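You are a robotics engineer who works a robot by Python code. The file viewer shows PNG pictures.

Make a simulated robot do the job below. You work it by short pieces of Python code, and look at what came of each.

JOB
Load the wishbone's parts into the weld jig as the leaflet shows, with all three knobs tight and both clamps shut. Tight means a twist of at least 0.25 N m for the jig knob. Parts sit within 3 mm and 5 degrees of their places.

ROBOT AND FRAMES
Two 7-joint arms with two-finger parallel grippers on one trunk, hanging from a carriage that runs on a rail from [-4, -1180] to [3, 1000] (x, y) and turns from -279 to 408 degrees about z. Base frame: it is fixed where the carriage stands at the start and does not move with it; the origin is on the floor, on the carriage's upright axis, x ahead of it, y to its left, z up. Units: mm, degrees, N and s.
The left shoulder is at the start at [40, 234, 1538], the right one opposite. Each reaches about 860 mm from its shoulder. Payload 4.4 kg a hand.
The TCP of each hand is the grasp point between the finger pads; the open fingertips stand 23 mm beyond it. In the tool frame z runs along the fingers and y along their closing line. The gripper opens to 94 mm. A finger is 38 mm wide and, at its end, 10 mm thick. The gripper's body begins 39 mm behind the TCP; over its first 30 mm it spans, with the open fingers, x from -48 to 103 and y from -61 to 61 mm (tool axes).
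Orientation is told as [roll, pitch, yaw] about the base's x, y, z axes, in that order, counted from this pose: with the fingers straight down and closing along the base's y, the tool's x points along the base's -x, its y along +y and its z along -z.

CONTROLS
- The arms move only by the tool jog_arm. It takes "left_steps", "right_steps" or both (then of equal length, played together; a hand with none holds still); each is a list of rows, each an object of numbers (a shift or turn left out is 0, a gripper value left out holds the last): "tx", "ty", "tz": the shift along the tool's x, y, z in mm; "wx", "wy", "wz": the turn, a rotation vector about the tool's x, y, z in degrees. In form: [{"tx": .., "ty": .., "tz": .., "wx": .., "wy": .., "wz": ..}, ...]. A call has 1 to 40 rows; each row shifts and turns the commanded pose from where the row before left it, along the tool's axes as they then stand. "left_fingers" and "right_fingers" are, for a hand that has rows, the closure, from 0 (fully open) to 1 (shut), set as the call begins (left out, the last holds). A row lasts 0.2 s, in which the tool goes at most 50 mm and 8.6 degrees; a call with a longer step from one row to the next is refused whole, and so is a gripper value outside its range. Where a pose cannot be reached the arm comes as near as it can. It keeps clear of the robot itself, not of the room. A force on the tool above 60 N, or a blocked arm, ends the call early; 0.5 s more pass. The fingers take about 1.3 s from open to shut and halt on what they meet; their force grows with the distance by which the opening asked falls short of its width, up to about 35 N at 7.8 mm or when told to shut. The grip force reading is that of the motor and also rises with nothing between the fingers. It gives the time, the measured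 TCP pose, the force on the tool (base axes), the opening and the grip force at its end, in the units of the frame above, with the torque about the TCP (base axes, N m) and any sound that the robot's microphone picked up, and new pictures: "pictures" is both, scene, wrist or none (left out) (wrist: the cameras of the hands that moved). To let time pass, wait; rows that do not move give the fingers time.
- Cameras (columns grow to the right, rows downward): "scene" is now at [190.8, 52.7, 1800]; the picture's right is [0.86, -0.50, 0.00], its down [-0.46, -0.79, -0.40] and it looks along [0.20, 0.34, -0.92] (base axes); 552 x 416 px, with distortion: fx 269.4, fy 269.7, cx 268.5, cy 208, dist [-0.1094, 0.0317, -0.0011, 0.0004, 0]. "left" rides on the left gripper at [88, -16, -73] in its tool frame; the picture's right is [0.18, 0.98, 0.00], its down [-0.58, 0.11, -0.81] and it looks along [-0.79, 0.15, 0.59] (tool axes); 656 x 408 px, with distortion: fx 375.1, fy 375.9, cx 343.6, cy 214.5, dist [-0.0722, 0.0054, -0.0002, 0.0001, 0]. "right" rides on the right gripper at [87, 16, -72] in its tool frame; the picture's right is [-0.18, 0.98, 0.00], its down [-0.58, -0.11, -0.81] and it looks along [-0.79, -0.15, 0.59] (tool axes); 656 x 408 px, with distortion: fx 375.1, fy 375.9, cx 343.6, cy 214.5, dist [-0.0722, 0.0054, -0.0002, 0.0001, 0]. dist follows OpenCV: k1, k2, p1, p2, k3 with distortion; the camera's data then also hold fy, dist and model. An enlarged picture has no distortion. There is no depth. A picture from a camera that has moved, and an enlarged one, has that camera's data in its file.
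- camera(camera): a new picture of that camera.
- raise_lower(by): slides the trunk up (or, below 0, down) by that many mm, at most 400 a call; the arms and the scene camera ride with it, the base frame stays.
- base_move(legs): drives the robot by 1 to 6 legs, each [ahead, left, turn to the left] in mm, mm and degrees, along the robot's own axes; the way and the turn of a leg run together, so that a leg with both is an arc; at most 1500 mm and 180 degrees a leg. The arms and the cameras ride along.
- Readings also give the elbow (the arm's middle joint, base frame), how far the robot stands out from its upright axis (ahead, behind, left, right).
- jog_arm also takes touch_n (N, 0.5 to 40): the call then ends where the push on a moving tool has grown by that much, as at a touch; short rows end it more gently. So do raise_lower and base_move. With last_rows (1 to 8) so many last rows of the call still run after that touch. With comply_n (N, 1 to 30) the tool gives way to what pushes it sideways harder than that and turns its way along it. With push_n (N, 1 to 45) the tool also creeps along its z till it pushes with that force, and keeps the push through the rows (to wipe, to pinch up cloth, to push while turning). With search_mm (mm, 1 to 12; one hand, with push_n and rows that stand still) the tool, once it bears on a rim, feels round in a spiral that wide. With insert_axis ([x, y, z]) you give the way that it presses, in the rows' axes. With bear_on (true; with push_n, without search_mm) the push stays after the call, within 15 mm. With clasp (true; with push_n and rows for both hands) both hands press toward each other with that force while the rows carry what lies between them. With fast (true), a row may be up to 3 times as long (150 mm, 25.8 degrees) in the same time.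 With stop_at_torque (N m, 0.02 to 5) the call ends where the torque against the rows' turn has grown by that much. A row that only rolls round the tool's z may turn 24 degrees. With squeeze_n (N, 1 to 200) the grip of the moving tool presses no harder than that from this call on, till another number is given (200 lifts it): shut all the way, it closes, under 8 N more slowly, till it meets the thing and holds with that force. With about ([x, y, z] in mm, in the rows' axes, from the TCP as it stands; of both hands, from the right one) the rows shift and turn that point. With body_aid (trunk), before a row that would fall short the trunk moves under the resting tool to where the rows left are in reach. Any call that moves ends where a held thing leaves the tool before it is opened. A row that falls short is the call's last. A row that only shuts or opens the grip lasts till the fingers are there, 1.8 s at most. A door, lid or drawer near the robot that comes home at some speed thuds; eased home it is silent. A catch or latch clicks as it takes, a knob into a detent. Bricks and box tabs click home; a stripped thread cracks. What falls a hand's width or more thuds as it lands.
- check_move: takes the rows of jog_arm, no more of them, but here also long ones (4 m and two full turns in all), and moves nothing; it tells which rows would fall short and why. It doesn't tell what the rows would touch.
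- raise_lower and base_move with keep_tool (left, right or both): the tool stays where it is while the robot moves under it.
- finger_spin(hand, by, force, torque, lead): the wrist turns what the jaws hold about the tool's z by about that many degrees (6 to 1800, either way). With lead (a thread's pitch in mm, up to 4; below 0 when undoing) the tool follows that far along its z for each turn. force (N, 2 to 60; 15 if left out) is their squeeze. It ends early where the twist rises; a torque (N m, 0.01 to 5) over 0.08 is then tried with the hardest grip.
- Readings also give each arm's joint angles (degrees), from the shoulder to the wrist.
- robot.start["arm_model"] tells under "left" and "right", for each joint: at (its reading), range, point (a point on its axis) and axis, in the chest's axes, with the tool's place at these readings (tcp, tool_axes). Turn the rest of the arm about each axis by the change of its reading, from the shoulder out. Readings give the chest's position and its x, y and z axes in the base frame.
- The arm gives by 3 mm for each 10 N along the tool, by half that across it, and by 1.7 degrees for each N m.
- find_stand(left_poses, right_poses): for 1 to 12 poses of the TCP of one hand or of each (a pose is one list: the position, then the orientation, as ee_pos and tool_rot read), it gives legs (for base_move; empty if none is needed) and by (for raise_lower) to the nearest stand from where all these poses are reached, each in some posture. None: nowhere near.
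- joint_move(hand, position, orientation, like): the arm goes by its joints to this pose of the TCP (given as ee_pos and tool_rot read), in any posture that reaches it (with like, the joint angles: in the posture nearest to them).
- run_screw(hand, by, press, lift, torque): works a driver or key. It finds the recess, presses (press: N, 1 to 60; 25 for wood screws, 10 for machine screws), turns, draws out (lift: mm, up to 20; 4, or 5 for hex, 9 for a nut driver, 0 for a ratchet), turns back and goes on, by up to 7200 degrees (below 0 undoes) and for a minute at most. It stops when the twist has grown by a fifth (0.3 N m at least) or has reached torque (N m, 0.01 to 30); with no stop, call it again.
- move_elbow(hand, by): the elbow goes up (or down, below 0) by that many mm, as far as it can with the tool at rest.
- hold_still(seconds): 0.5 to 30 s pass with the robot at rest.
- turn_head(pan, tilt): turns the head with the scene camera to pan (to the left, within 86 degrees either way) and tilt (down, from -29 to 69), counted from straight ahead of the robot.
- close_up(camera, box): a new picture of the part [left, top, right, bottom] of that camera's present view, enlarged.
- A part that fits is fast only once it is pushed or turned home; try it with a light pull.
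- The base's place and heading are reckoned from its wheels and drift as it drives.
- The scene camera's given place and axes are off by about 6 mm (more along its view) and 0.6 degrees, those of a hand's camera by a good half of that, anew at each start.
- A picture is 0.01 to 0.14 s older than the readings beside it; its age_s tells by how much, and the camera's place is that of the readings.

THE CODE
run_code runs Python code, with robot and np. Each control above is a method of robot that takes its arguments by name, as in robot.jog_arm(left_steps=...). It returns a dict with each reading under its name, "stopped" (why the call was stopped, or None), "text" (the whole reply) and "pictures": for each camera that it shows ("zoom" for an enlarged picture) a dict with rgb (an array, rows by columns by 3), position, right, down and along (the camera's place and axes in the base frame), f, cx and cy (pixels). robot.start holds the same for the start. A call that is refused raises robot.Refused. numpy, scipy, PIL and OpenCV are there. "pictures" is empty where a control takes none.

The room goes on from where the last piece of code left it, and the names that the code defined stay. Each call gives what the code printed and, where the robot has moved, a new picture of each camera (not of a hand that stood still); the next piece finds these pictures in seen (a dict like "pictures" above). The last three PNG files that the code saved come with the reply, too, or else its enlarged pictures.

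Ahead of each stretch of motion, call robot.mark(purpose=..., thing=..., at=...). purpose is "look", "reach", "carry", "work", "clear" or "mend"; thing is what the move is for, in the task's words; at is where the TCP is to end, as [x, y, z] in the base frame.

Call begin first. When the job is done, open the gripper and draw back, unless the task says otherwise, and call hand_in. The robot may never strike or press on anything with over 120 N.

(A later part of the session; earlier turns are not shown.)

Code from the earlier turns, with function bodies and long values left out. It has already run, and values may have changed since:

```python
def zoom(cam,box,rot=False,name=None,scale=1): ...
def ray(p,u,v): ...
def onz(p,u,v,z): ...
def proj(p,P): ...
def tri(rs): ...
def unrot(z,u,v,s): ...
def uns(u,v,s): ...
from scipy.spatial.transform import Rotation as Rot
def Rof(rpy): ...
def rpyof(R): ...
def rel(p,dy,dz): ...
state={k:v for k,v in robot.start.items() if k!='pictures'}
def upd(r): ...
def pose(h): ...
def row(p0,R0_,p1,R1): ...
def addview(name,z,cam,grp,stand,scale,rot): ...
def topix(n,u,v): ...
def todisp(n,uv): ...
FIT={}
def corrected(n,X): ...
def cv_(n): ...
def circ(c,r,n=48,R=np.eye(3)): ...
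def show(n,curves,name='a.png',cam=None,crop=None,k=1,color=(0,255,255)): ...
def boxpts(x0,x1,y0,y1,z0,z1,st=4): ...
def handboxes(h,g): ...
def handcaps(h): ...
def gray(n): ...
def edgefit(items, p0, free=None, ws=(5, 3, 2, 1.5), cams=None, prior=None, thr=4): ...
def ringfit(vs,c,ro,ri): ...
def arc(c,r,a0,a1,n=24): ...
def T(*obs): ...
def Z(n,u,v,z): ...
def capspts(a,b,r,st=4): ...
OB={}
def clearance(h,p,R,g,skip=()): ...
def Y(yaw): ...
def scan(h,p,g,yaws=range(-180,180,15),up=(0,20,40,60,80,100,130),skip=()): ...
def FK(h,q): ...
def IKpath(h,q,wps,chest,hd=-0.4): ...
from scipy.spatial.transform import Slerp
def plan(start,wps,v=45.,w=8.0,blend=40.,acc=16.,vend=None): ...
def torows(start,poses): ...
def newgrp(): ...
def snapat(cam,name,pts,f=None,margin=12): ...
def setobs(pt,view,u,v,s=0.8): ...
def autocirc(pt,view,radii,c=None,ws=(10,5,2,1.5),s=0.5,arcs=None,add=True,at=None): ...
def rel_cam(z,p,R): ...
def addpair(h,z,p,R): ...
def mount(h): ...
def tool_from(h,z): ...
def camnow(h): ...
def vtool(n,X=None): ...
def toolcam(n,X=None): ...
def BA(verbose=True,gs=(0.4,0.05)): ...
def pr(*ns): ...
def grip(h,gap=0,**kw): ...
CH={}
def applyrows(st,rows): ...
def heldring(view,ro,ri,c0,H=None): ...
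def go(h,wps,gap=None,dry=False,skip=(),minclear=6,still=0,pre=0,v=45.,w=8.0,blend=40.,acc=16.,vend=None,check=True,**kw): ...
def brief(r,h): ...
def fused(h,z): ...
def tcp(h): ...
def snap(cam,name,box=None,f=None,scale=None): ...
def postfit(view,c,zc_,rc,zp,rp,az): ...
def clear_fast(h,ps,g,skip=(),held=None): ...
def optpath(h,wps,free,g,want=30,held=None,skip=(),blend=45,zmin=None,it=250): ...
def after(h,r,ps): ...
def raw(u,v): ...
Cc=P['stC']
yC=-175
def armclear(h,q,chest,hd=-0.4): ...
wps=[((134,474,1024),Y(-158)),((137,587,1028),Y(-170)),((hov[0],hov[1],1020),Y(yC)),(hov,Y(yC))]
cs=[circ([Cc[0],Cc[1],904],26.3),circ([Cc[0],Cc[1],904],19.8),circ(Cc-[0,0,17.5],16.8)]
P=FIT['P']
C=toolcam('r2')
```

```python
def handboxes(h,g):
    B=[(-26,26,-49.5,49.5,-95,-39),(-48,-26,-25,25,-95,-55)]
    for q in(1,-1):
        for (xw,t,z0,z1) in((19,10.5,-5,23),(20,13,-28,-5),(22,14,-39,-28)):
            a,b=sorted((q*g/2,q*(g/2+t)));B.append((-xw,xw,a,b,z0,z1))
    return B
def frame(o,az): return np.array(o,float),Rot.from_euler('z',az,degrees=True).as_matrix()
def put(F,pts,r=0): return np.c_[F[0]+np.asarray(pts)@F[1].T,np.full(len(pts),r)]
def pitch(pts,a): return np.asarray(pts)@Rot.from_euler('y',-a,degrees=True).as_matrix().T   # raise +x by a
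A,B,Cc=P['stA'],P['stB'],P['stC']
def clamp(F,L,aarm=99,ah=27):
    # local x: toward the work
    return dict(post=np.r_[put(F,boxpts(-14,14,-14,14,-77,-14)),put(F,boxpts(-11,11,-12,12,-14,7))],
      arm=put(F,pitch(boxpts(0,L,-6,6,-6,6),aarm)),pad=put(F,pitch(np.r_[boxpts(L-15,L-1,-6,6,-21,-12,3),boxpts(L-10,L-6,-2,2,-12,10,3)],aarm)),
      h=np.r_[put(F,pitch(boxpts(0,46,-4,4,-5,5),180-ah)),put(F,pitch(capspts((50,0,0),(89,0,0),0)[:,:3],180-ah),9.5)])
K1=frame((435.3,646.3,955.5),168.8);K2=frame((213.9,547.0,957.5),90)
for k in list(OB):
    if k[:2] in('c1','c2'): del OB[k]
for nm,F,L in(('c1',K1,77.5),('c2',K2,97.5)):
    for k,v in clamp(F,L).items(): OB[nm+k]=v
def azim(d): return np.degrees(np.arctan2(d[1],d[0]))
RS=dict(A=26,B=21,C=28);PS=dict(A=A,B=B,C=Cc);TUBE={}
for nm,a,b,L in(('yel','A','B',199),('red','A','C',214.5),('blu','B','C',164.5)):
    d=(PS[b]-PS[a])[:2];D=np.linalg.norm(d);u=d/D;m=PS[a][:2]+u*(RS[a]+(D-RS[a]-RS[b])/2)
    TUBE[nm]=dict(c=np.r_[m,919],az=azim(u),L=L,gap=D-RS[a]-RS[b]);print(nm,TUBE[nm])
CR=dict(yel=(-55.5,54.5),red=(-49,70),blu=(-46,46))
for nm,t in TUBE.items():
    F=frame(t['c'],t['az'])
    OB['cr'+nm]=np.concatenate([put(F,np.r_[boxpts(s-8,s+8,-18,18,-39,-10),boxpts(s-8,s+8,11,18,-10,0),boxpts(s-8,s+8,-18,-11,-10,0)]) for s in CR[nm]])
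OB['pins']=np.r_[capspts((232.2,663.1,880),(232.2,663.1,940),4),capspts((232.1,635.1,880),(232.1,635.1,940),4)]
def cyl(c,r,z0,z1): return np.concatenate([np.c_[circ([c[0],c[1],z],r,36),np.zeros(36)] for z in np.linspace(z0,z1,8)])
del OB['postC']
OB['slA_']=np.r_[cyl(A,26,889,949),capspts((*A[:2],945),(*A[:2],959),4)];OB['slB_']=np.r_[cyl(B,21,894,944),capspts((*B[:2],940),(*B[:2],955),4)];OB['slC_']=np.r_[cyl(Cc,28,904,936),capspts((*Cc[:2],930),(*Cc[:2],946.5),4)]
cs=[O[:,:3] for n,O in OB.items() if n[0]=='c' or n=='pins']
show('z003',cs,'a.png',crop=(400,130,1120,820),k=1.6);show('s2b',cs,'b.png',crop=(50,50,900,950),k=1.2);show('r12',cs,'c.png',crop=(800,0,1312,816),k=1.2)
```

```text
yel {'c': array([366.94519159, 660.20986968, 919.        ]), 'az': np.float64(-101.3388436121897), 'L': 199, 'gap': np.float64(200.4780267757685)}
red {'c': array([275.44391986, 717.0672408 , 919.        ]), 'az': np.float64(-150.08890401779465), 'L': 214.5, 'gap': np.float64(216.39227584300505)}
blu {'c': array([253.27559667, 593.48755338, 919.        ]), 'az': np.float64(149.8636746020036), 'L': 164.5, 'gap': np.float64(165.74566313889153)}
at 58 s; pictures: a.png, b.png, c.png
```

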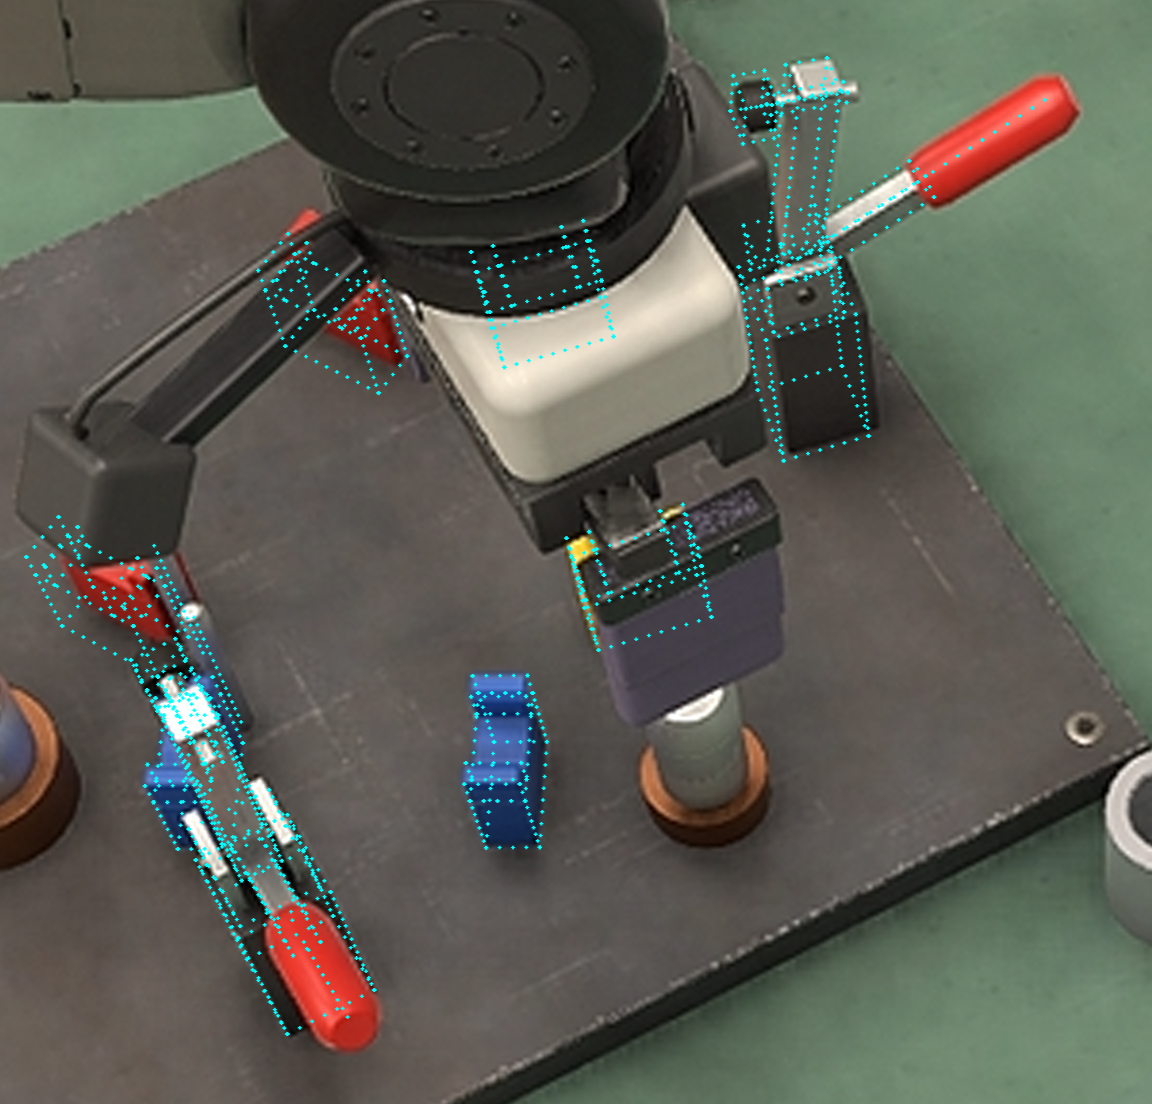

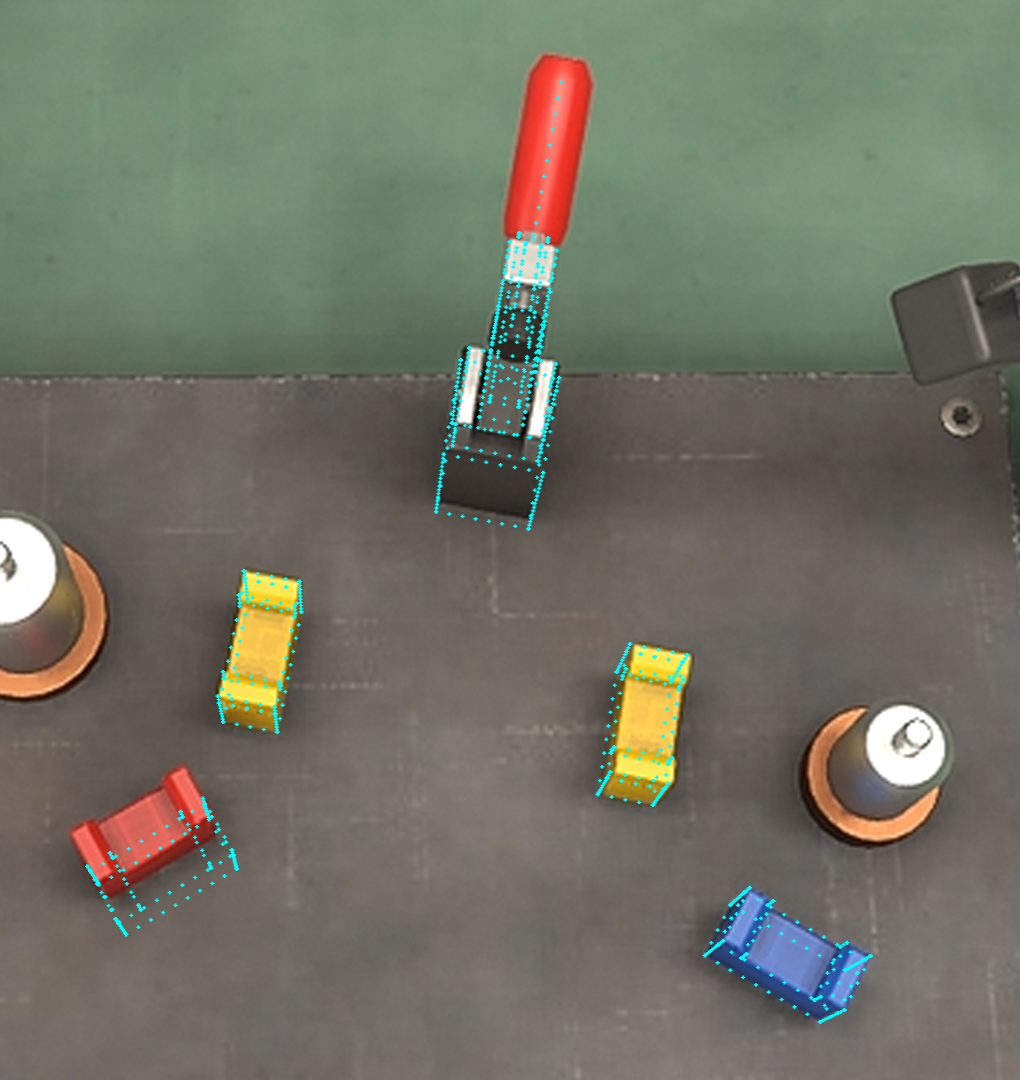

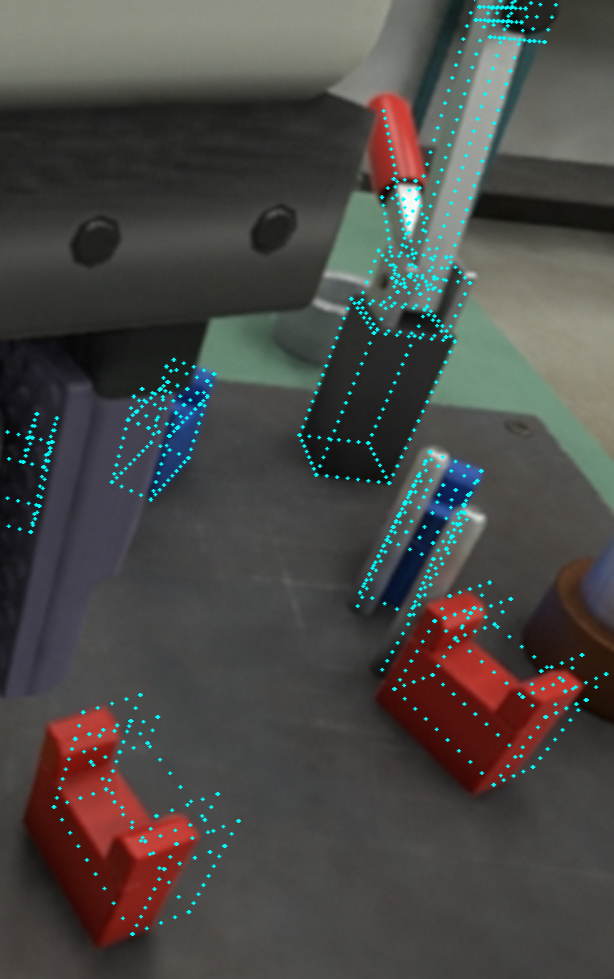

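```python
CR['red']=(-60,60);K1=frame((436.6,646.0,955.5),168.7)
for k,v in clamp(K1,77.5).items(): OB['c1'+k]=v
F=frame(TUBE['red']['c'],TUBE['red']['az']);OB['crred']=np.concatenate([put(F,np.r_[boxpts(s-8,s+8,-18,18,-39,-10),boxpts(s-8,s+8,11,18,-10,0),boxpts(s-8,s+8,-18,-11,-10,0)]) for s in CR['red']])
def tubepose(nm,s,flip,pit,h=14):
    t=TUBE[nm];u=np.array([np.cos(np.radians(t['az'])),np.sin(np.radians(t['az'])),0])
    yaw=t['az']+(0 if flip else 180)   # flip False: camera toward +u
    R=Y(yaw);n=np.cross([0,0,1],u);R=Rot.from_rotvec(n*pit,degrees=True).as_matrix()@R
    return t['c']+s*u+[0,0,h],R,yaw
for nm in TUBE:
    for flip in(False,True):
        for s,pit in([(0,0),(20,0),(-20,0)] if nm!='blu' else[(0,0),(-12,0),(-15,0),(-12,-10),(-12,-15),(-8,-20),(0,-25)]):
            p,R,yaw=tubepose(nm,s,flip,pit)
            print(nm,'yaw %.0f'%(((yaw+180)%360)-180),s,pit,[clearance('left',p+[0,0,u],R,30) for u in(0,20,45)],min(clearance('left',p+[0,0,u],R,20) for u in(60,80,100,120)))
```

```text
yel yaw 79 0 0 [(10.6, 'c1pad'), (10.6, 'c1pad'), (10.6, 'c1pad')] (12.3, 'c1pad')
yel yaw 79 20 0 [(7.5, 'cryel'), (10.6, 'c1pad'), (10.6, 'c1pad')] (12.3, 'c1pad')
yel yaw 79 -20 0 [(8.5, 'cryel'), (10.6, 'c1pad'), (10.6, 'c1pad')] (12.3, 'c1pad')
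yel yaw -101 0 0 [(10.6, 'c1pad'), (10.6, 'c1pad'), (10.6, 'c1pad')] (12.3, 'c1pad')
yel yaw -101 20 0 [(7.5, 'cryel'), (10.6, 'c1pad'), (10.6, 'c1pad')] (12.3, 'c1pad')
yel yaw -101 -20 0 [(8.5, 'cryel'), (10.6, 'c1pad'), (10.6, 'c1pad')] (12.3, 'c1pad')
red yaw 30 0 0 [(33.0, 'crred'), (34.8, 'crred'), (43.8, 'pins')] (50.6, 'pins')
red yaw 30 20 0 [(13.0, 'crred'), (17.0, 'crred'), (25.5, 'pins')] (35.6, 'pins')
red yaw 30 -20 0 [(13.0, 'crred'), (17.0, 'crred'), (38.3, 'crred')] (52.6, 'crred')
red yaw -150 0 0 [(33.0, 'crred'), (34.8, 'crred'), (43.8, 'pins')] (50.6, 'pins')
red yaw -150 20 0 [(13.0, 'crred'), (17.0, 'crred'), (25.5, 'pins')] (35.6, 'pins')
red yaw -150 -20 0 [(13.0, 'crred'), (17.0, 'crred'), (38.3, 'crred')] (52.6, 'crred')
blu yaw -30 0 0 [(4.3, 'c2arm'), (0.7, 'c2pad'), (0.7, 'c2pad')] (0.7, 'c2pad')
blu yaw -30 -12 0 [(4.3, 'c2arm'), (0.7, 'c2pad'), (0.7, 'c2pad')] (0.7, 'c2pad')
blu yaw -30 -15 0 [(4.0, 'crblu'), (0.7, 'c2pad'), (0.7, 'c2pad')] (0.7, 'c2pad')
blu yaw -30 -12 -10 [(4.8, 'c2arm'), (7.4, 'c2arm'), (5.8, 'c2pad')] (3.0, 'c2pad')
blu yaw -30 -12 -15 [(6.5, 'c2arm'), (8.2, 'c2arm'), (10.1, 'c2pad')] (6.1, 'c2pad')
blu yaw -30 -8 -20 [(6.4, 'c2arm'), (8.1, 'c2arm'), (10.9, 'c2pad')] (6.4, 'c2pad')
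blu yaw -30 0 -25 [(5.1, 'c2arm'), (7.8, 'c2arm'), (8.8, 'c2pad')] (3.5, 'c2pad')
blu yaw 150 0 0 [(4.3, 'c2arm'), (0.7, 'c2pad'), (0.7, 'c2pad')] (0.7, 'c2pad')
blu yaw 150 -12 0 [(4.3, 'c2arm'), (0.7, 'c2pad'), (0.7, 'c2pad')] (0.7, 'c2pad')
blu yaw 150 -15 0 [(4.0, 'crblu'), (0.7, 'c2pad'), (0.7, 'c2pad')] (0.7, 'c2pad')
blu yaw 150 -12 -10 [(4.8, 'c2arm'), (7.4, 'c2arm'), (5.8, 'c2pad')] (3.0, 'c2pad')
blu yaw 150 -12 -15 [(6.5, 'c2arm'), (8.2, 'c2arm'), (10.1, 'c2pad')] (6.1, 'c2pad')
blu yaw 150 -8 -20 [(6.4, 'c2arm'), (8.1, 'c2arm'), (10.9, 'c2pad')] (6.4, 'c2pad')
blu yaw 150 0 -25 [(-1.2, 'slB_'), (7.8, 'c2arm'), (8.8, 'c2pad')] (3.5, 'c2pad')
at 58 s; pictures: none, as the robot has not moved
```

```python
robot.mark(purpose='clear',thing='wide sleeve',at=[160,649,930])
r=grip('right',70)
def tubeframe(k):
    c=[P[k+str(i)] for i in(1,2,3,4)];u=(c[0]+c[1]-c[2]-c[3])/2;L=np.linalg.norm(u);return np.mean(c,0),u/L,L
def toolR(u,pit=0):
    """tool x along u (camera side), fingers down, y level"""
    x=u/np.linalg.norm(u);y=np.cross([0,0,-1.],x);y/=np.linalg.norm(y);R=np.stack([x,y,np.cross(x,y)],1);return R@Rot.from_euler('y',pit,degrees=True).as_matrix()
for k in('yel','red','blu'):
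    c,u,L=tubeframe(k);print(k,c.round(1),u.round(3),round(L,1),rpyof(toolR(u)).round(1))
def resample(ps,st,n):
    al=[st]+ps;t=np.linspace(0,len(ps),n+1)[1:];sl=Slerp(np.arange(len(al)),Rot.from_matrix(np.array([R for _,R in al])))
    return [(np.array([np.interp(s,np.arange(len(al)),[p[k] for p,_ in al]) for k in range(3)]),sl(s).as_matrix()) for s in t]
def go2(W,gaps={},dry=False,minclear=6,**pk):
    PSS={h:plan(CH[h],W[h],**pk) for h in W};n=max(len(p) for p in PSS.values());a={}
    for h in W:
        PSS[h]=resample(PSS[h],CH[h],n);a[h+'_steps']=torows(CH[h],PSS[h]);g=gaps.get(h,state[h+'_finger_gap'])
        cl=[clearance(h,p,R,g) for p,R in PSS[h]];print(h,n,min(cl),[round(c[0]) for c in cl]);assert min(cl)[0]>=minclear or dry
    ck=robot.check_move(**a)['text'];print(ck)
    if dry: return PSS
    assert 'every row is in reach' in ck
    for h in gaps: a[h+'_fingers']=1-gaps[h]/94
    r=upd(robot.jog_arm(**a))
    for h in W: brief(r,h);after(h,r,[CH[h]]+PSS[h])
    return r
CH['left']=tcp('left')
cy,uy,Ly=tubeframe('yel');Ry=toolR(uy);c=CH['right'][0]
OB['k']=np.concatenate([cyl(P[k],25,860,882) for k in('k1','k2','k3')])
W={'right':[(c+[0,0,90],Y(-175)),((132,580,1035),Y(-168)),((134,474,1035),Y(-145)),((230,385,1040),Y(-105)),((P['k1'][0],P['k1'][1],975),Y(-70))],
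   'left':[(cy+[15,20,130],toolR(uy*[1,1,.7])),(cy-Ry[:,2]*55,Ry)]}
W['right']=optpath('right',W['right'],[1,2,3],70,want=30,skip=('slC_','crred','crblu','pins'))
_=go2(W,{'left':44},dry=True,vend=10,blend=45)
```

```text
t 59.2 stopped None | right [160.2, 649.6, 929.5] [0.1, 0.2, -175.1] F [-0.3, 0.0, 0.6] T [-0.02, 0.01, 0.01] gap 69.9 grip 0.1 
   q [16.7, 23.4, -92.4, 100.0, -164.1, 76.7, 83.3] elbow [139.9, 343.7, 1195.6]
    {'left_mean force': [-0.05, 0.02, 0.08], 'right_mean force': [-0.22, -0.24, -0.9], "right joints allow a turn about the tool's z of": [90.0, -300.0]}
yel [ 187.9 1000.6  892.9] [0.274 0.957 0.093] 197.9 [   0.     5.3 -106. ]
red [ 328.2 1058.7  895.8] [ 0.003  1.    -0.   ] 213.8 [  0.   -0.  -90.2]
blu [439.9 965.2 884. ] [ 0.048  0.999 -0.   ] 164.1 [  0.   -0.  -92.7]
[[160.0, 650.0, 1020.0], [130.0, 550.0, 1026.0], [148.0, 453.0, 1024.0], [221.0, 404.0, 1012.0], [314.0, 383.0, 975.0]]
[45. 48. 49. 49. 45. 40. 34. 30. 33. 33. 30. 29. 31. 31. 30. 28. 28. 29. 30. 31. 31. 30. 31. 33. 35. 35. 33. 31. 30. 30. 31. 32. 34. 36. 39. 42. 47. 52. 55.
 58. 61. 65. 68.]
right 20 (6.9, 'slC_') [7, 11, 41, 31, 34, 30, 30, 29, 30, 31, 36, 32, 30, 33, 40, 51, 58, 63, 66, 68]
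left 20 (214.2, 'slA_') [283, 282, 281, 280, 279, 278, 279, 279, 280, 282, 284, 282, 270, 260, 251, 241, 229, 220, 216, 214]
every row is in reach
at 59 s; pictures: scene, right
```

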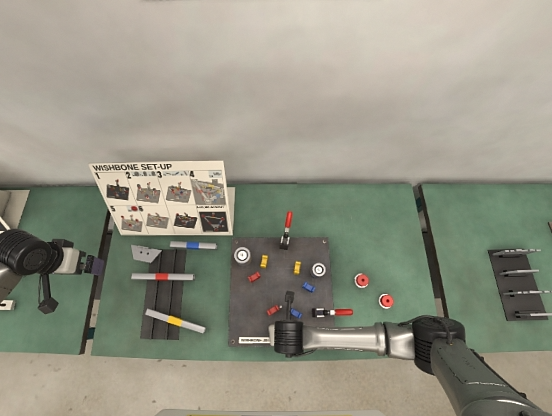

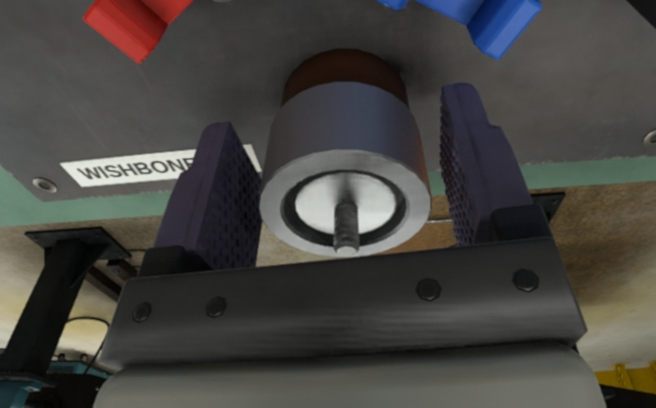

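```python
robot.mark(purpose='reach',thing='yellow tube',at=(cy+[0,0,4]).round(0).tolist())
r=go2(W,{'left':44},vend=10,blend=45)
snap('left','l19',[200,0,490,290],'a.png')
snapat('scene','s19a',np.array([A+[30,30,0],B-[30,30,0],Cc-[30,0,0]]),'b.png',margin=5);
```

```text
right 20 (6.9, 'slC_') [7, 11, 41, 31, 34, 30, 30, 29, 30, 31, 36, 32, 30, 33, 40, 51, 58, 63, 66, 68]
left 20 (214.2, 'slA_') [283, 282, 281, 280, 279, 278, 279, 279, 280, 282, 284, 282, 270, 260, 251, 241, 229, 220, 216, 214]
every row is in reach
t 63.7 stopped None | right [314.6, 382.3, 974.4] [0.1, 0.1, -70.1] F [0.6, -0.3, -0.2] T [0.0, 0.01, 0.04] gap 69.9 grip 0.0 
   q [55.0, 52.3, -119.0, 101.4, -135.3, 44.7, -35.5] elbow [234.8, 183.4, 1382.6]
    {"left joints allow a turn about the tool's z of": [180.0, -200.0], "right joints allow a turn about the tool's z of": [270.0, -150.0]}
   tcp [314.7  382.59 974.05] [  0.08   0.12 -70.07] minus cmd [ 0.71 -0.13 -0.95] [ 0.14 -0.04 -0.07]
t 63.7 stopped None | left [186.0, 995.7, 947.8] [0.1, 5.4, -105.9] F [0.2, 0.8, 0.1] T [-0.03, -0.01, -0.02] gap 44.0 grip 0.1 
   q [-14.0, 48.7, -47.1, 110.1, 16.1, -67.2, -51.3] elbow [3.8, 1198.8, 1275.6]
    {"left joints allow a turn about the tool's z of": [180.0, -200.0], "right joints allow a turn about the tool's z of": [270.0, -150.0]}
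   tcp [186.22 996.12 947.52] [   0.15    5.37 -105.89] minus cmd [-0.31  0.42 -0.18] [ 0.   -0.15  0.09]
at 64 s; pictures: scene, right, left, a.png, b.png
```

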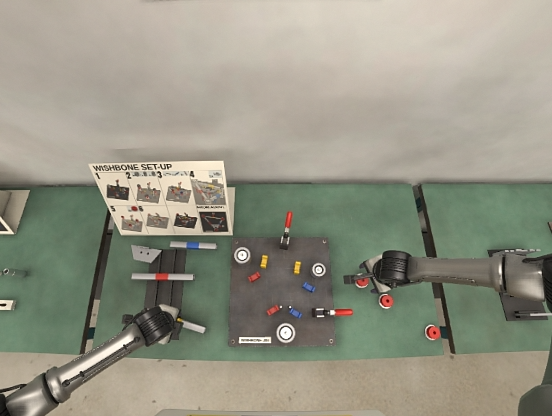

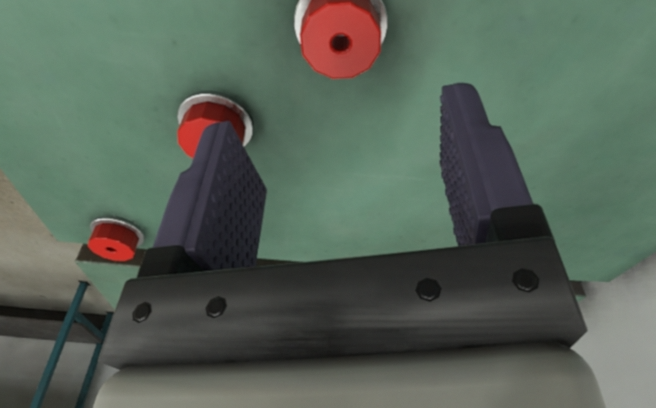

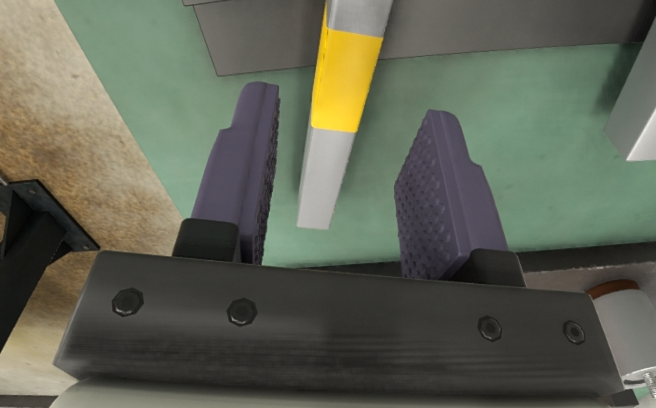

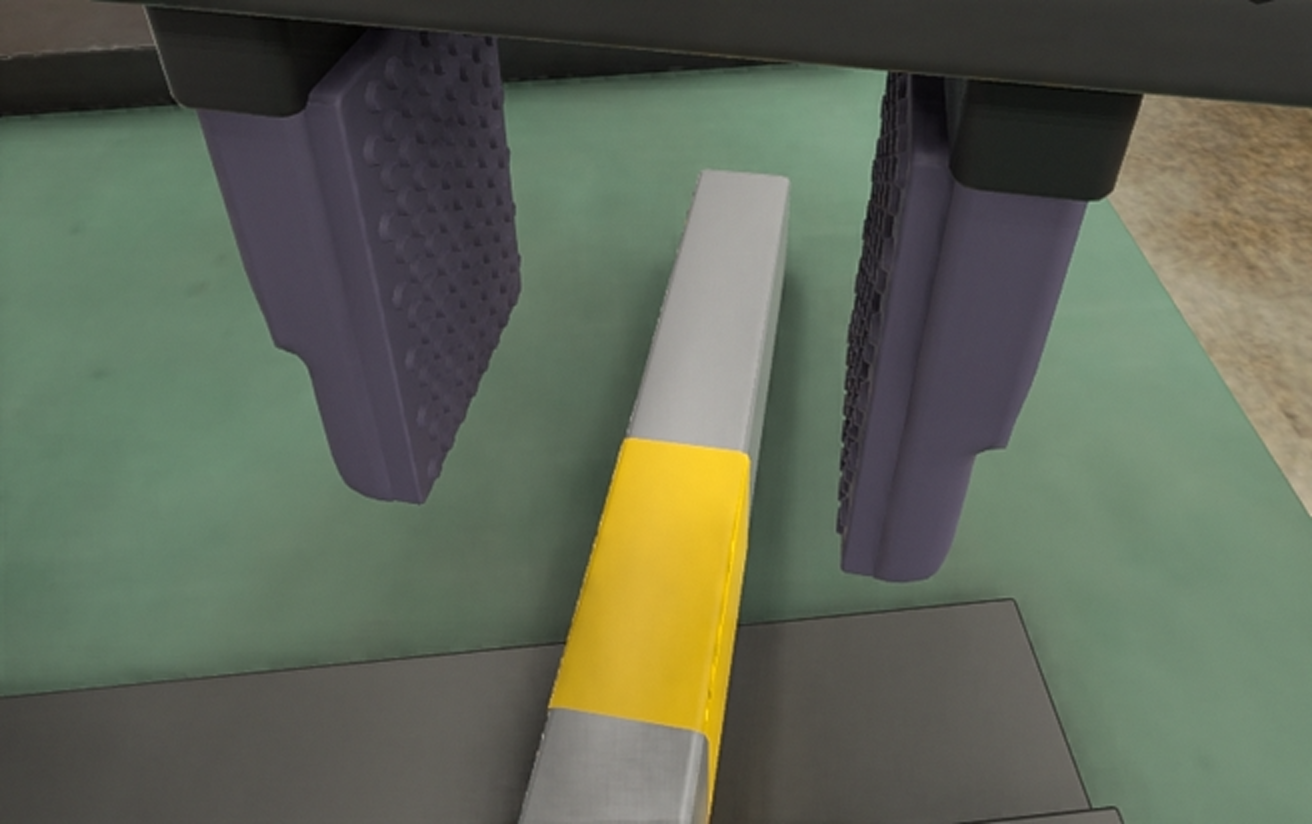

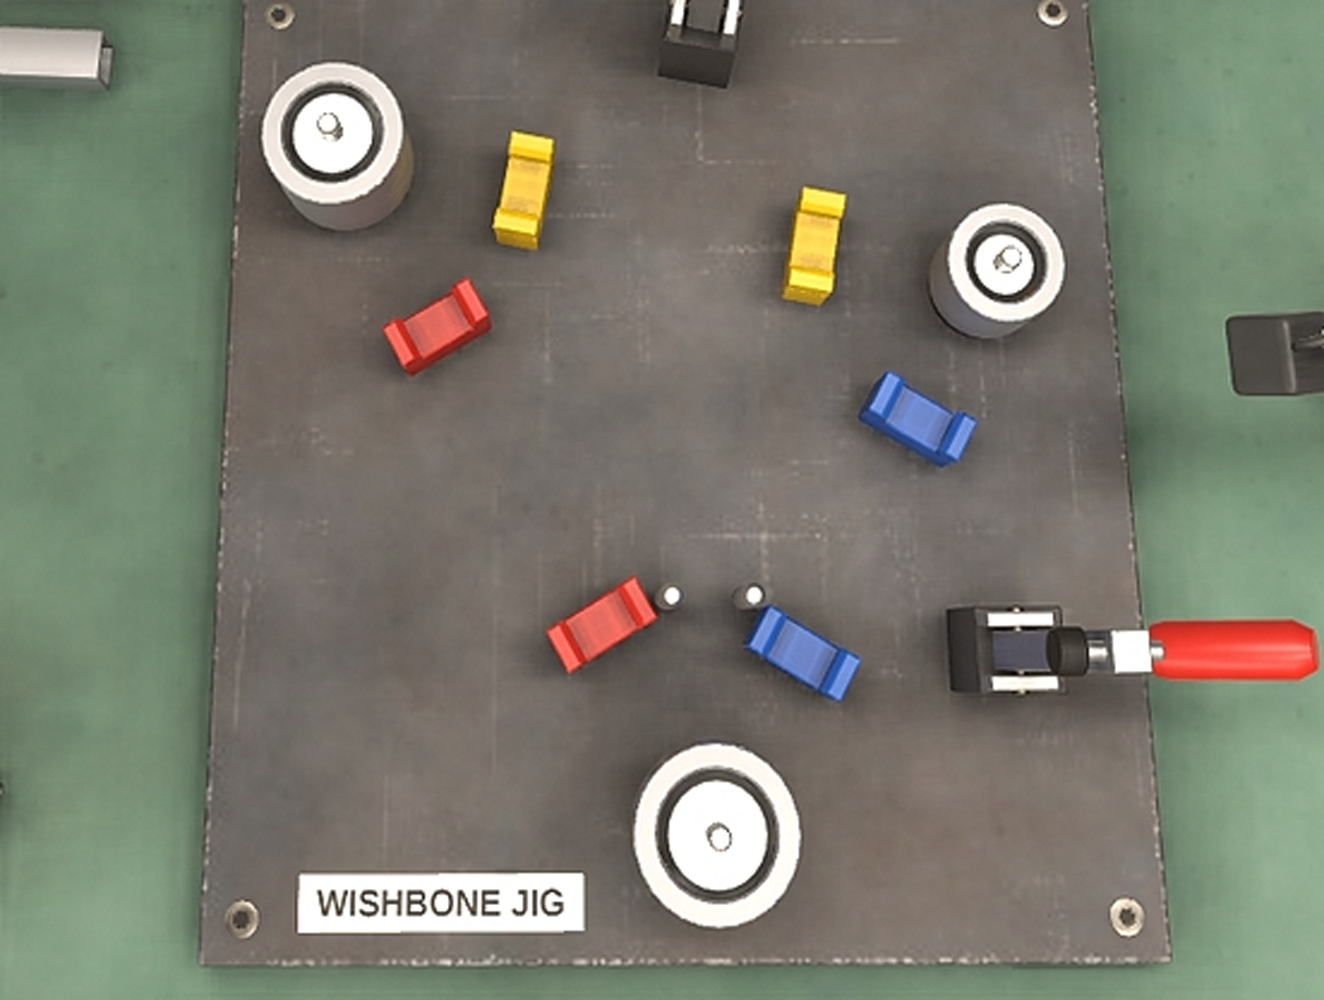

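```python
_a=np.linspace(0,2*np.pi,64,endpoint=False);RC=1.0
SEC=np.stack([np.sign(np.cos(_a)+1e-9)*(10-RC)+RC*np.cos(_a),np.sign(np.sin(_a)+1e-9)*(10-RC)+RC*np.sin(_a)],1)
def tubeR(p): return Rot.from_euler('ZYX',[p[3],-p[4],p[7]],degrees=True).as_matrix()
def tubeitems(view,C,xr,cross,sides=(0,1),up=1):
    # p = cx,cy,cz,az,rise,L,band,roll ; xr: x range of long edges ; cross: list of 'e+','e-','b+','b-'
    def sil(p,k):
        R=tubeR(p);cc=R.T@(C['position']-p[:3]);d=SEC-cc[1:];d0=-cc[1:];an=np.arctan2(d0[0]*d[:,1]-d0[1]*d[:,0],d@d0);q=SEC[an.argmax() if k else an.argmin()]
        x=np.linspace(*xr,30);return p[:3]+np.stack([x,0*x+q[0],0*x+q[1]],1)@R.T
    def cr(p,c):
        x=(p[5]/2 if c[0]=='e' else p[6]/2)*(1 if c[1]=='+' else -1);y=np.linspace(-7,7,14);return p[:3]+np.stack([0*y+x,y,0*y+10*up],1)@tubeR(p).T
    return [(view,lambda p,k=k:sil(p,k)) for k in sides]+[(view,lambda p,c=c:cr(p,c)) for c in cross]
TP={}
for k,vs in(('yel',['s2f','tA1']),('red',['s2f','tA1']),('blu',['s2f','tA1'])):
    c,u,L=tubeframe(k);n=toolR(u)[:,2];p0=list(c+10*n)+[azim(u),np.degrees(np.arcsin(u[2])),L,44,0]
    it=sum([tubeitems(v,cv_(v),(-L/2+5,L/2-5),['e+','e-','b+','b-']) for v in vs],[])
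    if k=='yel': it+=tubeitems('l19',cv_('l19'),(-90,30),['e-','b+','b-'])
    if k=='blu': it+=tubeitems('bL1',cv_('bL1'),(-70,75),['e+','b+','b-'])
    if k=='red': it+=tubeitems('sC',cv_('sC'),(0,100),['e+','b+','b-'])
    p,e,n=edgefit(it,p0,free=[0,1,2,3,4,5,6],ws=(7,4,2,1.5),prior=lambda q:[(q[4]-p0[4])*2,(q[2]-p0[2])*.5]);TP[k]=p;print(k,p.round(2),round(e,2),n,'p0',np.round(p0,1))
    if k=='yel': show('l19',[f(p) for v,f in it if v=='l19'],'a.png',k=.6)
SL={}
for k,c,ro,ri in(('A',A-[0,0,14],26,18.2),('B',B-[0,0,14],21,14.2),('C',Cc-[0,0,14],28,20.5)):
    snapat('scene','s19'+k,circ(c,45),margin=8)
    p=autocirc('x','s19'+k,[ro,ri],c=c,ws=(3,2,1.5),add=False);SL[k]=p
    q=autocirc('st'+k,'s19'+k,[3.],ws=(2,1.5),add=True)
```

```text
yel [ 187.81 1001.88  883.4    73.57    5.14  197.79   44.03    0.  ] 0.24 276 p0 [ 188.2 1001.5  883.    74.     5.3  197.9   44.     0. ]
red [ 328.11 1058.9   886.32   89.82   -0.3   214.15   43.98    0.  ] 0.02 335 p0 [ 328.2 1058.7  885.8   89.8   -0.   213.8   44.     0. ]
blu [439.42 965.45 874.85  87.21  -0.23 163.79  43.89   0.  ] 0.23 305 p0 [439.9 965.2 874.   87.3  -0.  164.1  44.    0. ]
x s19A shift [-0.57 -0.6  -0.18] r [25.47 18.91] res 0.19 94
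stA s19A shift [-0.25 -0.42 -0.1 ] r [3.] res 0.02 50
x s19B shift [ 0.18 -0.62  0.14] r [20.46 14.9 ] res 0.18 96
stB s19B shift [-0.08 -0.22  0.03] r [3.01] res 0.02 50
x s19C shift [ 0.11  0.27 -0.02] r [27.44 20.89] res 0.23 99
stC s19C shift [-0.17 -0.02  0.01] r [3.01] res 0.0 50
at 64 s; pictures: a.png
```

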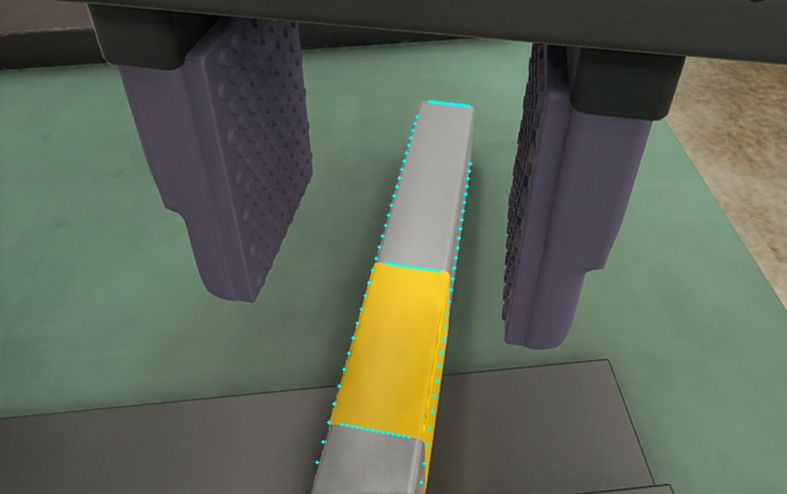

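```python
def sec(w,h): return np.stack([np.sign(np.cos(_a)+1e-9)*(w/2-RC)+RC*np.cos(_a),np.sign(np.sin(_a)+1e-9)*(h/2-RC)+RC*np.sin(_a)-h/2],1)
def tubeitems(view,C,xr,cross,sides=(0,1)):
    # p = top-centre xyz, az, rise, L, band, roll, w, h
    def sil(p,k):
        S=sec(p[8],p[9]);R=tubeR(p);cc=R.T@(C['position']-p[:3]);d=S-cc[1:];d0=S.mean(0)-cc[1:];an=np.arctan2(d0[0]*d[:,1]-d0[1]*d[:,0],d@d0);q=S[an.argmax() if k else an.argmin()]
        x=np.linspace(*xr,30);return p[:3]+np.stack([x,0*x+q[0],0*x+q[1]],1)@R.T
    def cr(p,c):
        x=(p[5]/2 if c[0]=='e' else p[6]/2)*(1 if c[1]=='+' else -1);y=np.linspace(-6.5,6.5,14);return p[:3]+np.stack([0*y+x,y,0*y],1)@tubeR(p).T
    return [(view,lambda p,k=k:sil(p,k)) for k in sides]+[(view,lambda p,c=c:cr(p,c)) for c in cross]
for k,vs in(('yel',['s2f','tA1']),('red',['s2f','tA1']),('blu',['s2f','tA1'])):
    c,u,L=tubeframe(k);p0=list(c)+[azim(u),np.degrees(np.arcsin(u[2])),L,44,0,19,25]
    it=sum([tubeitems(v,cv_(v),(-L/2+5,L/2-5),['e+','e-','b+','b-']) for v in vs],[])
    if k=='yel': it+=tubeitems('l19',cv_('l19'),(-90,30),['e-','b+','b-'])
    if k=='blu': it+=tubeitems('bL1',cv_('bL1'),(-70,75),['e+','b+','b-'])
    if k=='red': it+=tubeitems('sC',cv_('sC'),(0,100),['e+','b+','b-'])
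    p,e,n=edgefit(it,p0,free=[0,1,2,3,4,5,6,8,9],ws=(7,4,2,1.5),prior=lambda q:[(q[4]-p0[4])*2,(q[2]-p0[2])*.5,(q[9]-25)*.2]);TP[k]=p;print(k,p.round(2),round(e,2),n)
    if k=='yel': show('l19',[f(p) for v,f in it if v=='l19'],'a.png',k=.6)
    if k=='blu': show('bL1',[f(p) for v,f in it if v=='bL1'],'b.png',k=.8,crop=(0,400,1312,824))
```

```text
yel [ 187.79 1000.97  893.42   73.96    5.18  197.71   44.05    0.     19.      0.98] 0.23 325
red [ 328.83 1058.96  896.34   89.83   -0.3   214.17   43.99    0.     18.7     6.34] 0.03 335
blu [444.58 965.23 884.75  87.17  -0.32 164.01  43.85   0.     9.84  42.16] 0.24 324
at 64 s; pictures: a.png, b.png
```

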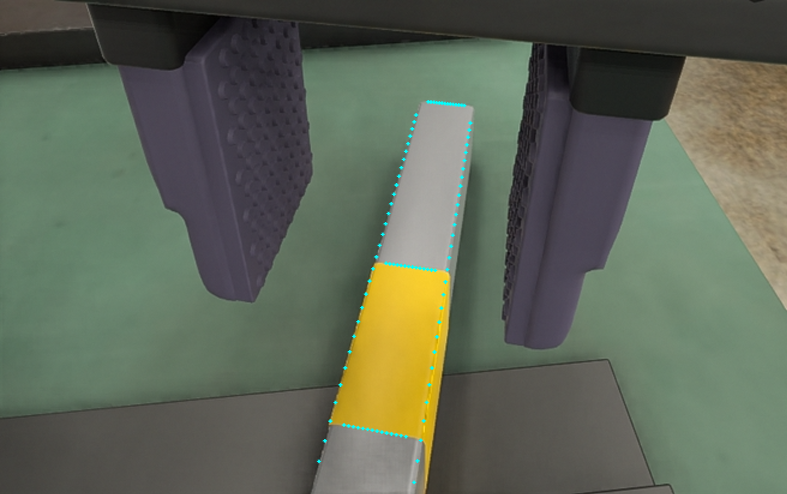

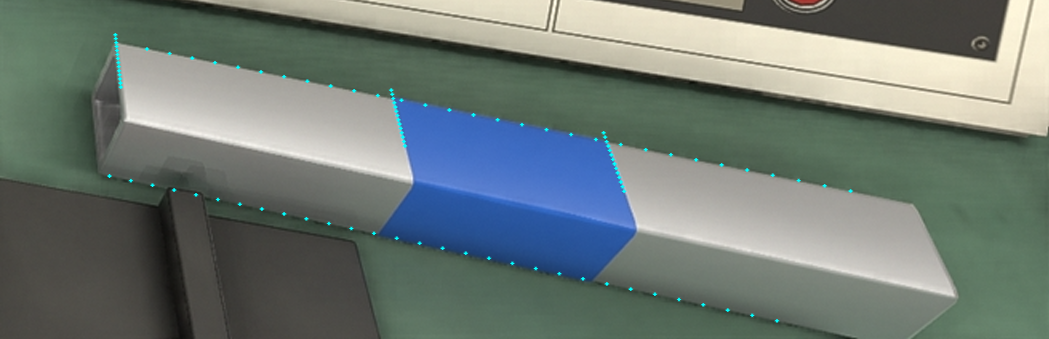

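```python
C=cv_('bL1')
for far,near,bot in(((493,523),(516,628),(473,693)),((761,577),(796,688),(742,750))):
    a=onz(C,*topix('bL1',*far),884.3);b=onz(C,*topix('bL1',*near),884.3);o,d=ray(C,*topix('bL1',*bot));t=((b-o)[:2]@d[:2])/(d[:2]@d[:2])
    print('width',np.linalg.norm(a-b).round(2),'bottom z',(o+t*d).round(2),b.round(2))
C=cv_('jB1');print('cradle',[Z('s2d',u,v,919) for u,v in((277,319),(244,374),(367,371),(334,427))],[Z('s2d',u,v,908) for u,v in((283,322),(363,369))])
for k,v in(('b1',[(626,437),(749,455)]),('b2',[(549,708),(706,735)]),('e',[(702,170),(789,177)])):
    R=tubeR(TP['yel']);c=P['yel1']/4+P['yel2']/4+P['yel3']/4+P['yel4']/4
    out=[]
    for uv in v:
        o,d=ray(cv_('l19'),*topix('l19',*uv));n=R[:,2];out.append(R.T@(o+d*((c-o)@n)/(d@n)-c))
    print(k,np.round(out,2))
```

```text
width 19.28 bottom z [430.79 987.5  860.95] [431.13 987.89 884.3 ]
width 19.5 bottom z [428.61 943.61 861.67] [428.92 943.89 884.3 ]
cradle [array([224.7, 622.7, 919. ]), array([213.8, 630.3, 919. ]), array([214.2, 604.1, 919. ]), array([203.2, 611.7, 919. ])] [array([224.1, 620.4, 908. ]), array([214.6, 603.6, 908. ])]
b1 [[-21.83  -9.04  -0.  ]
 [-21.81  10.51   0.  ]]
b2 [[22.72 -9.23 -0.  ]
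 [22.41 10.44 -0.  ]]
e [[-98.34  -8.7   -0.  ]
 [-99.15  10.05   0.  ]]
at 64 s; pictures: none, as the robot has not moved
```

```python
R=tubeR(TP['yel']);cy=tubeframe('yel')[0]+R@[0.35,0.65,0]
tg=cy-Ry[:,2]*1.8
r=go('left',[(tg,Ry)],v=25,acc=12,vend=7,check=False)
r=grip('left')
snap('left','l20',[200,0,490,290],'a.png')
t=tcp('left');print('tube top centre in tool',(t[1].T@(cy-t[0])).round(2))
```

```text
5 rows; clearance (213.2, 'slA_') ; unchecked
t 65.0 stopped None | left [187.5, 1000.7, 895.8] [0.1, 5.3, -105.9] F [0.3, 0.6, 0.5] T [0.01, 0.02, 0.0] gap 44.0 grip 0.1 
   q [-12.7, 44.0, -47.9, 98.9, 15.0, -60.5, -54.3] elbow [5.2, 1174.4, 1254.4]
    {"left joints allow a turn about the tool's z of": [180.0, -190.0]}
   tcp [ 187.19 1000.73  895.77] [   0.19    5.3  -105.91] minus cmd [-0.18 -0.24  1.  ] [-0.08 -0.18  0.07]
t 66.2 stopped None | left [187.4, 1000.5, 896.1] [-0.1, 5.2, -106.1] F [0.9, -0.4, 0.3] T [0.07, -0.01, 0.02] gap 19.7 grip 35.2 
   q [-12.5, 44.0, -47.9, 98.9, 15.4, -60.8, -54.5] elbow [5.2, 1174.4, 1254.4]
    {'left_mean force': [0.17, 0.13, 0.24], 'right_mean force': [0.04, -0.2, -0.22], "left joints allow a turn about the tool's z of": [180.0, -190.0]}
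tube top centre in tool [0.15 0.06 2.97]
at 66 s; pictures: scene, left, a.png
```

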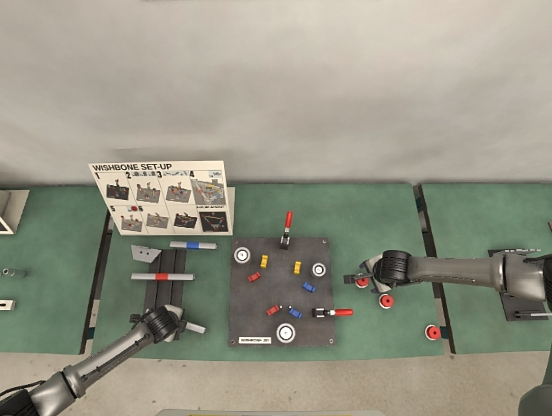

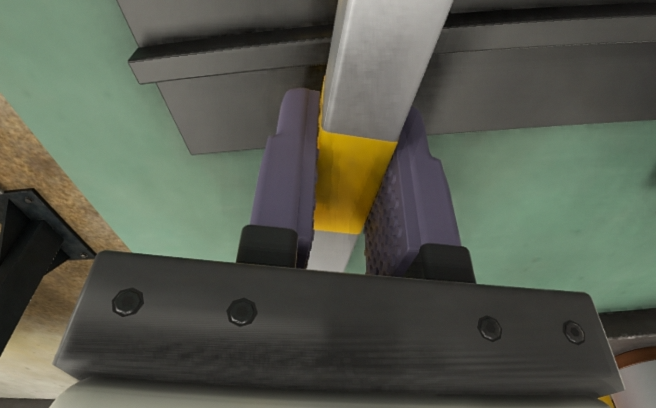

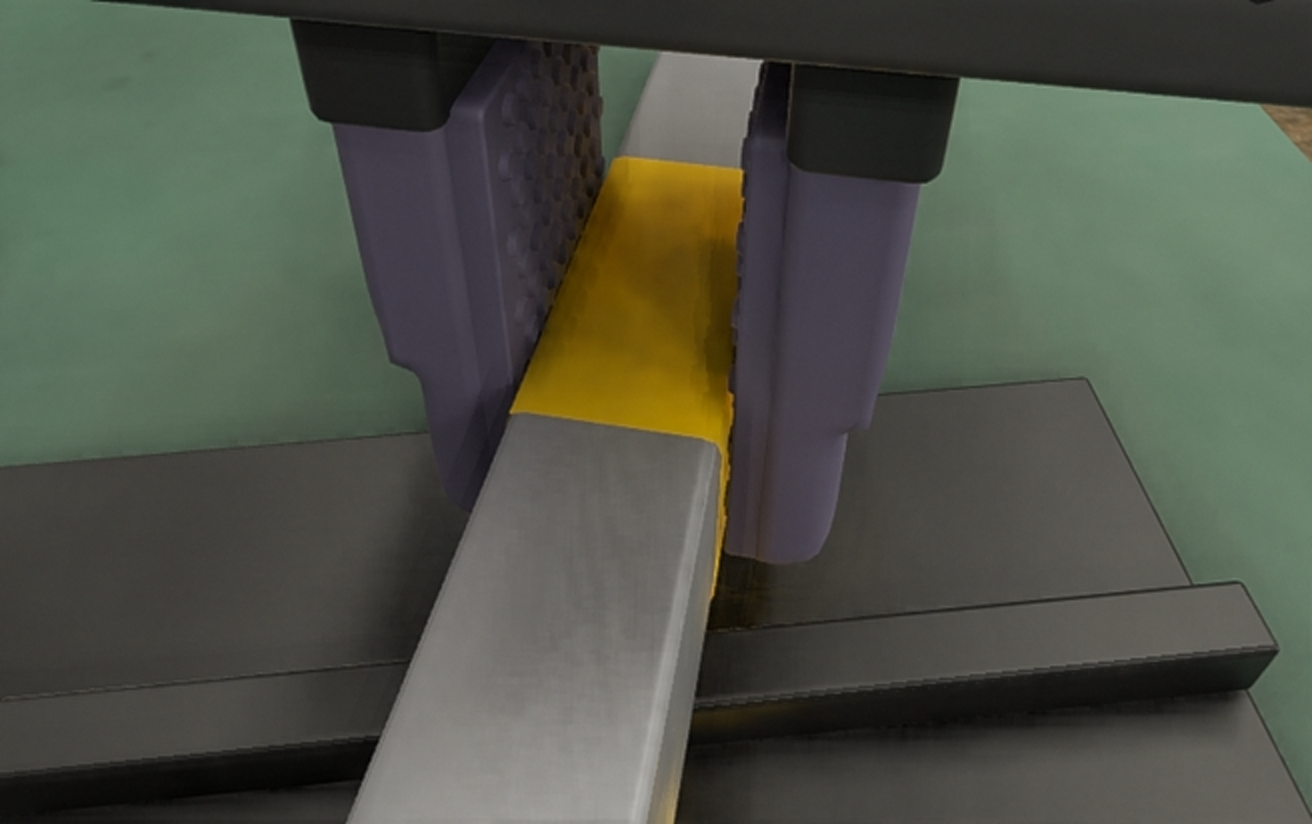

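```python
BA(verbose=False,gs=(0.6,0.08));P=FIT['P'];A,B,Cc=P['stA'],P['stB'],P['stC']
PS={k:(P['st'+k][:2]+(SL[k][:2]-q)) for k,q in(('A',A[:2]+[-.25,-.42]),('B',B[:2]+[-.08,-.22]),('C',Cc[:2]+[-.17,0]))};print(PS,A,B,Cc)
for nm,a,b in(('yel','A','B'),('red','A','C'),('blu','B','C')):
    d=(P['st'+b]-P['st'+a])[:2];D=np.linalg.norm(d);u=d/D;m=P['st'+a][:2]+u*(RS[a]+(D-RS[a]-RS[b])/2)
    TUBE[nm]=dict(c=np.r_[m,919.5],az=azim(u),L=TP[nm][5],gap=D-RS[a]-RS[b]);print(nm,TUBE[nm])
p,Rp,yaw=tubepose('yel',0,True,0,h=14.5);hov=np.r_[p[:2],982]
c=CH['left'][0]
wps=[(c+[0,0,55],Ry),((270,840,1005),Rp),((hov[0]-22,hov[1]+15,1012),Rp),((hov[0]-2,hov[1],1003),Rp),(hov,Rp)]
robot.mark(purpose='carry',thing='yellow tube',at=p.round(0).tolist())
ps=plan(CH['left'],wps,v=18,acc=18,blend=30);print(clear_fast('left',ps,20,held=[(-99,99,-10,10,3,27)]).round(0))
r=go('left',wps,v=40,acc=12,vend=7,blend=30)
snapat('scene','s21',np.array([B+[40,-30,0],B+[-30,80,0]]),'a.png',margin=5)
snap('left','l21',None,'b.png');
```

```text
{'A': array([391.44757314, 783.80396475]), 'B': array([343.36426642, 540.93761464]), 'C': array([157.67024294, 649.42654088])} [391.67437062 783.83411455 962.89876875] [343.16851124 541.31549164 958.59235098] [157.37751748 649.21834342 950.05310855]
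yel {'c': array([366.93112984, 660.12335555, 919.5       ]), 'az': np.float64(-101.31041742866311), 'L': np.float64(197.70568713177448), 'gap': np.float64(200.32185680936794)}
red {'c': array([275.39301809, 717.02440828, 919.5       ]), 'az': np.float64(-150.12038408496934), 'L': np.float64(214.1710127034408), 'gap': np.float64(216.2155088658405)}
blu {'c': array([253.2996044 , 593.50914827, 919.5       ]), 'az': np.float64(149.85303112365824), 'L': np.float64(164.00783471084395), 'gap': np.float64(165.85185311225837)}
[203. 203. 199. 191. 176. 160. 144. 128. 114. 101.  91.  82.  76.  71.  69.  63.  56.  54.  51.  45.  40.  36.  32.  28.  25.  14.   6.]
16 rows; clearance (10.6, 'c1pad') ; every row is in reach
t 69.9 stopped None | left [367.4, 658.6, 983.1] [-0.3, 0.0, -101.2] F [0.3, -0.6, -2.6] T [0.0, 0.0, -0.01] gap 19.6 grip 34.9 
   q [16.5, 1.5, -54.8, 79.9, 14.5, -88.6, -47.8] elbow [167.0, 912.9, 1183.8]
    {"left joints allow a turn about the tool's z of": [170.0, -70.0]}
   tcp [367.32 658.65 982.42] [  -0.26    0.01 -101.22] minus cmd [ 0.39 -1.47  0.42] [0.06 0.26 0.09]
at 70 s; pictures: scene, left, a.png, b.png
```

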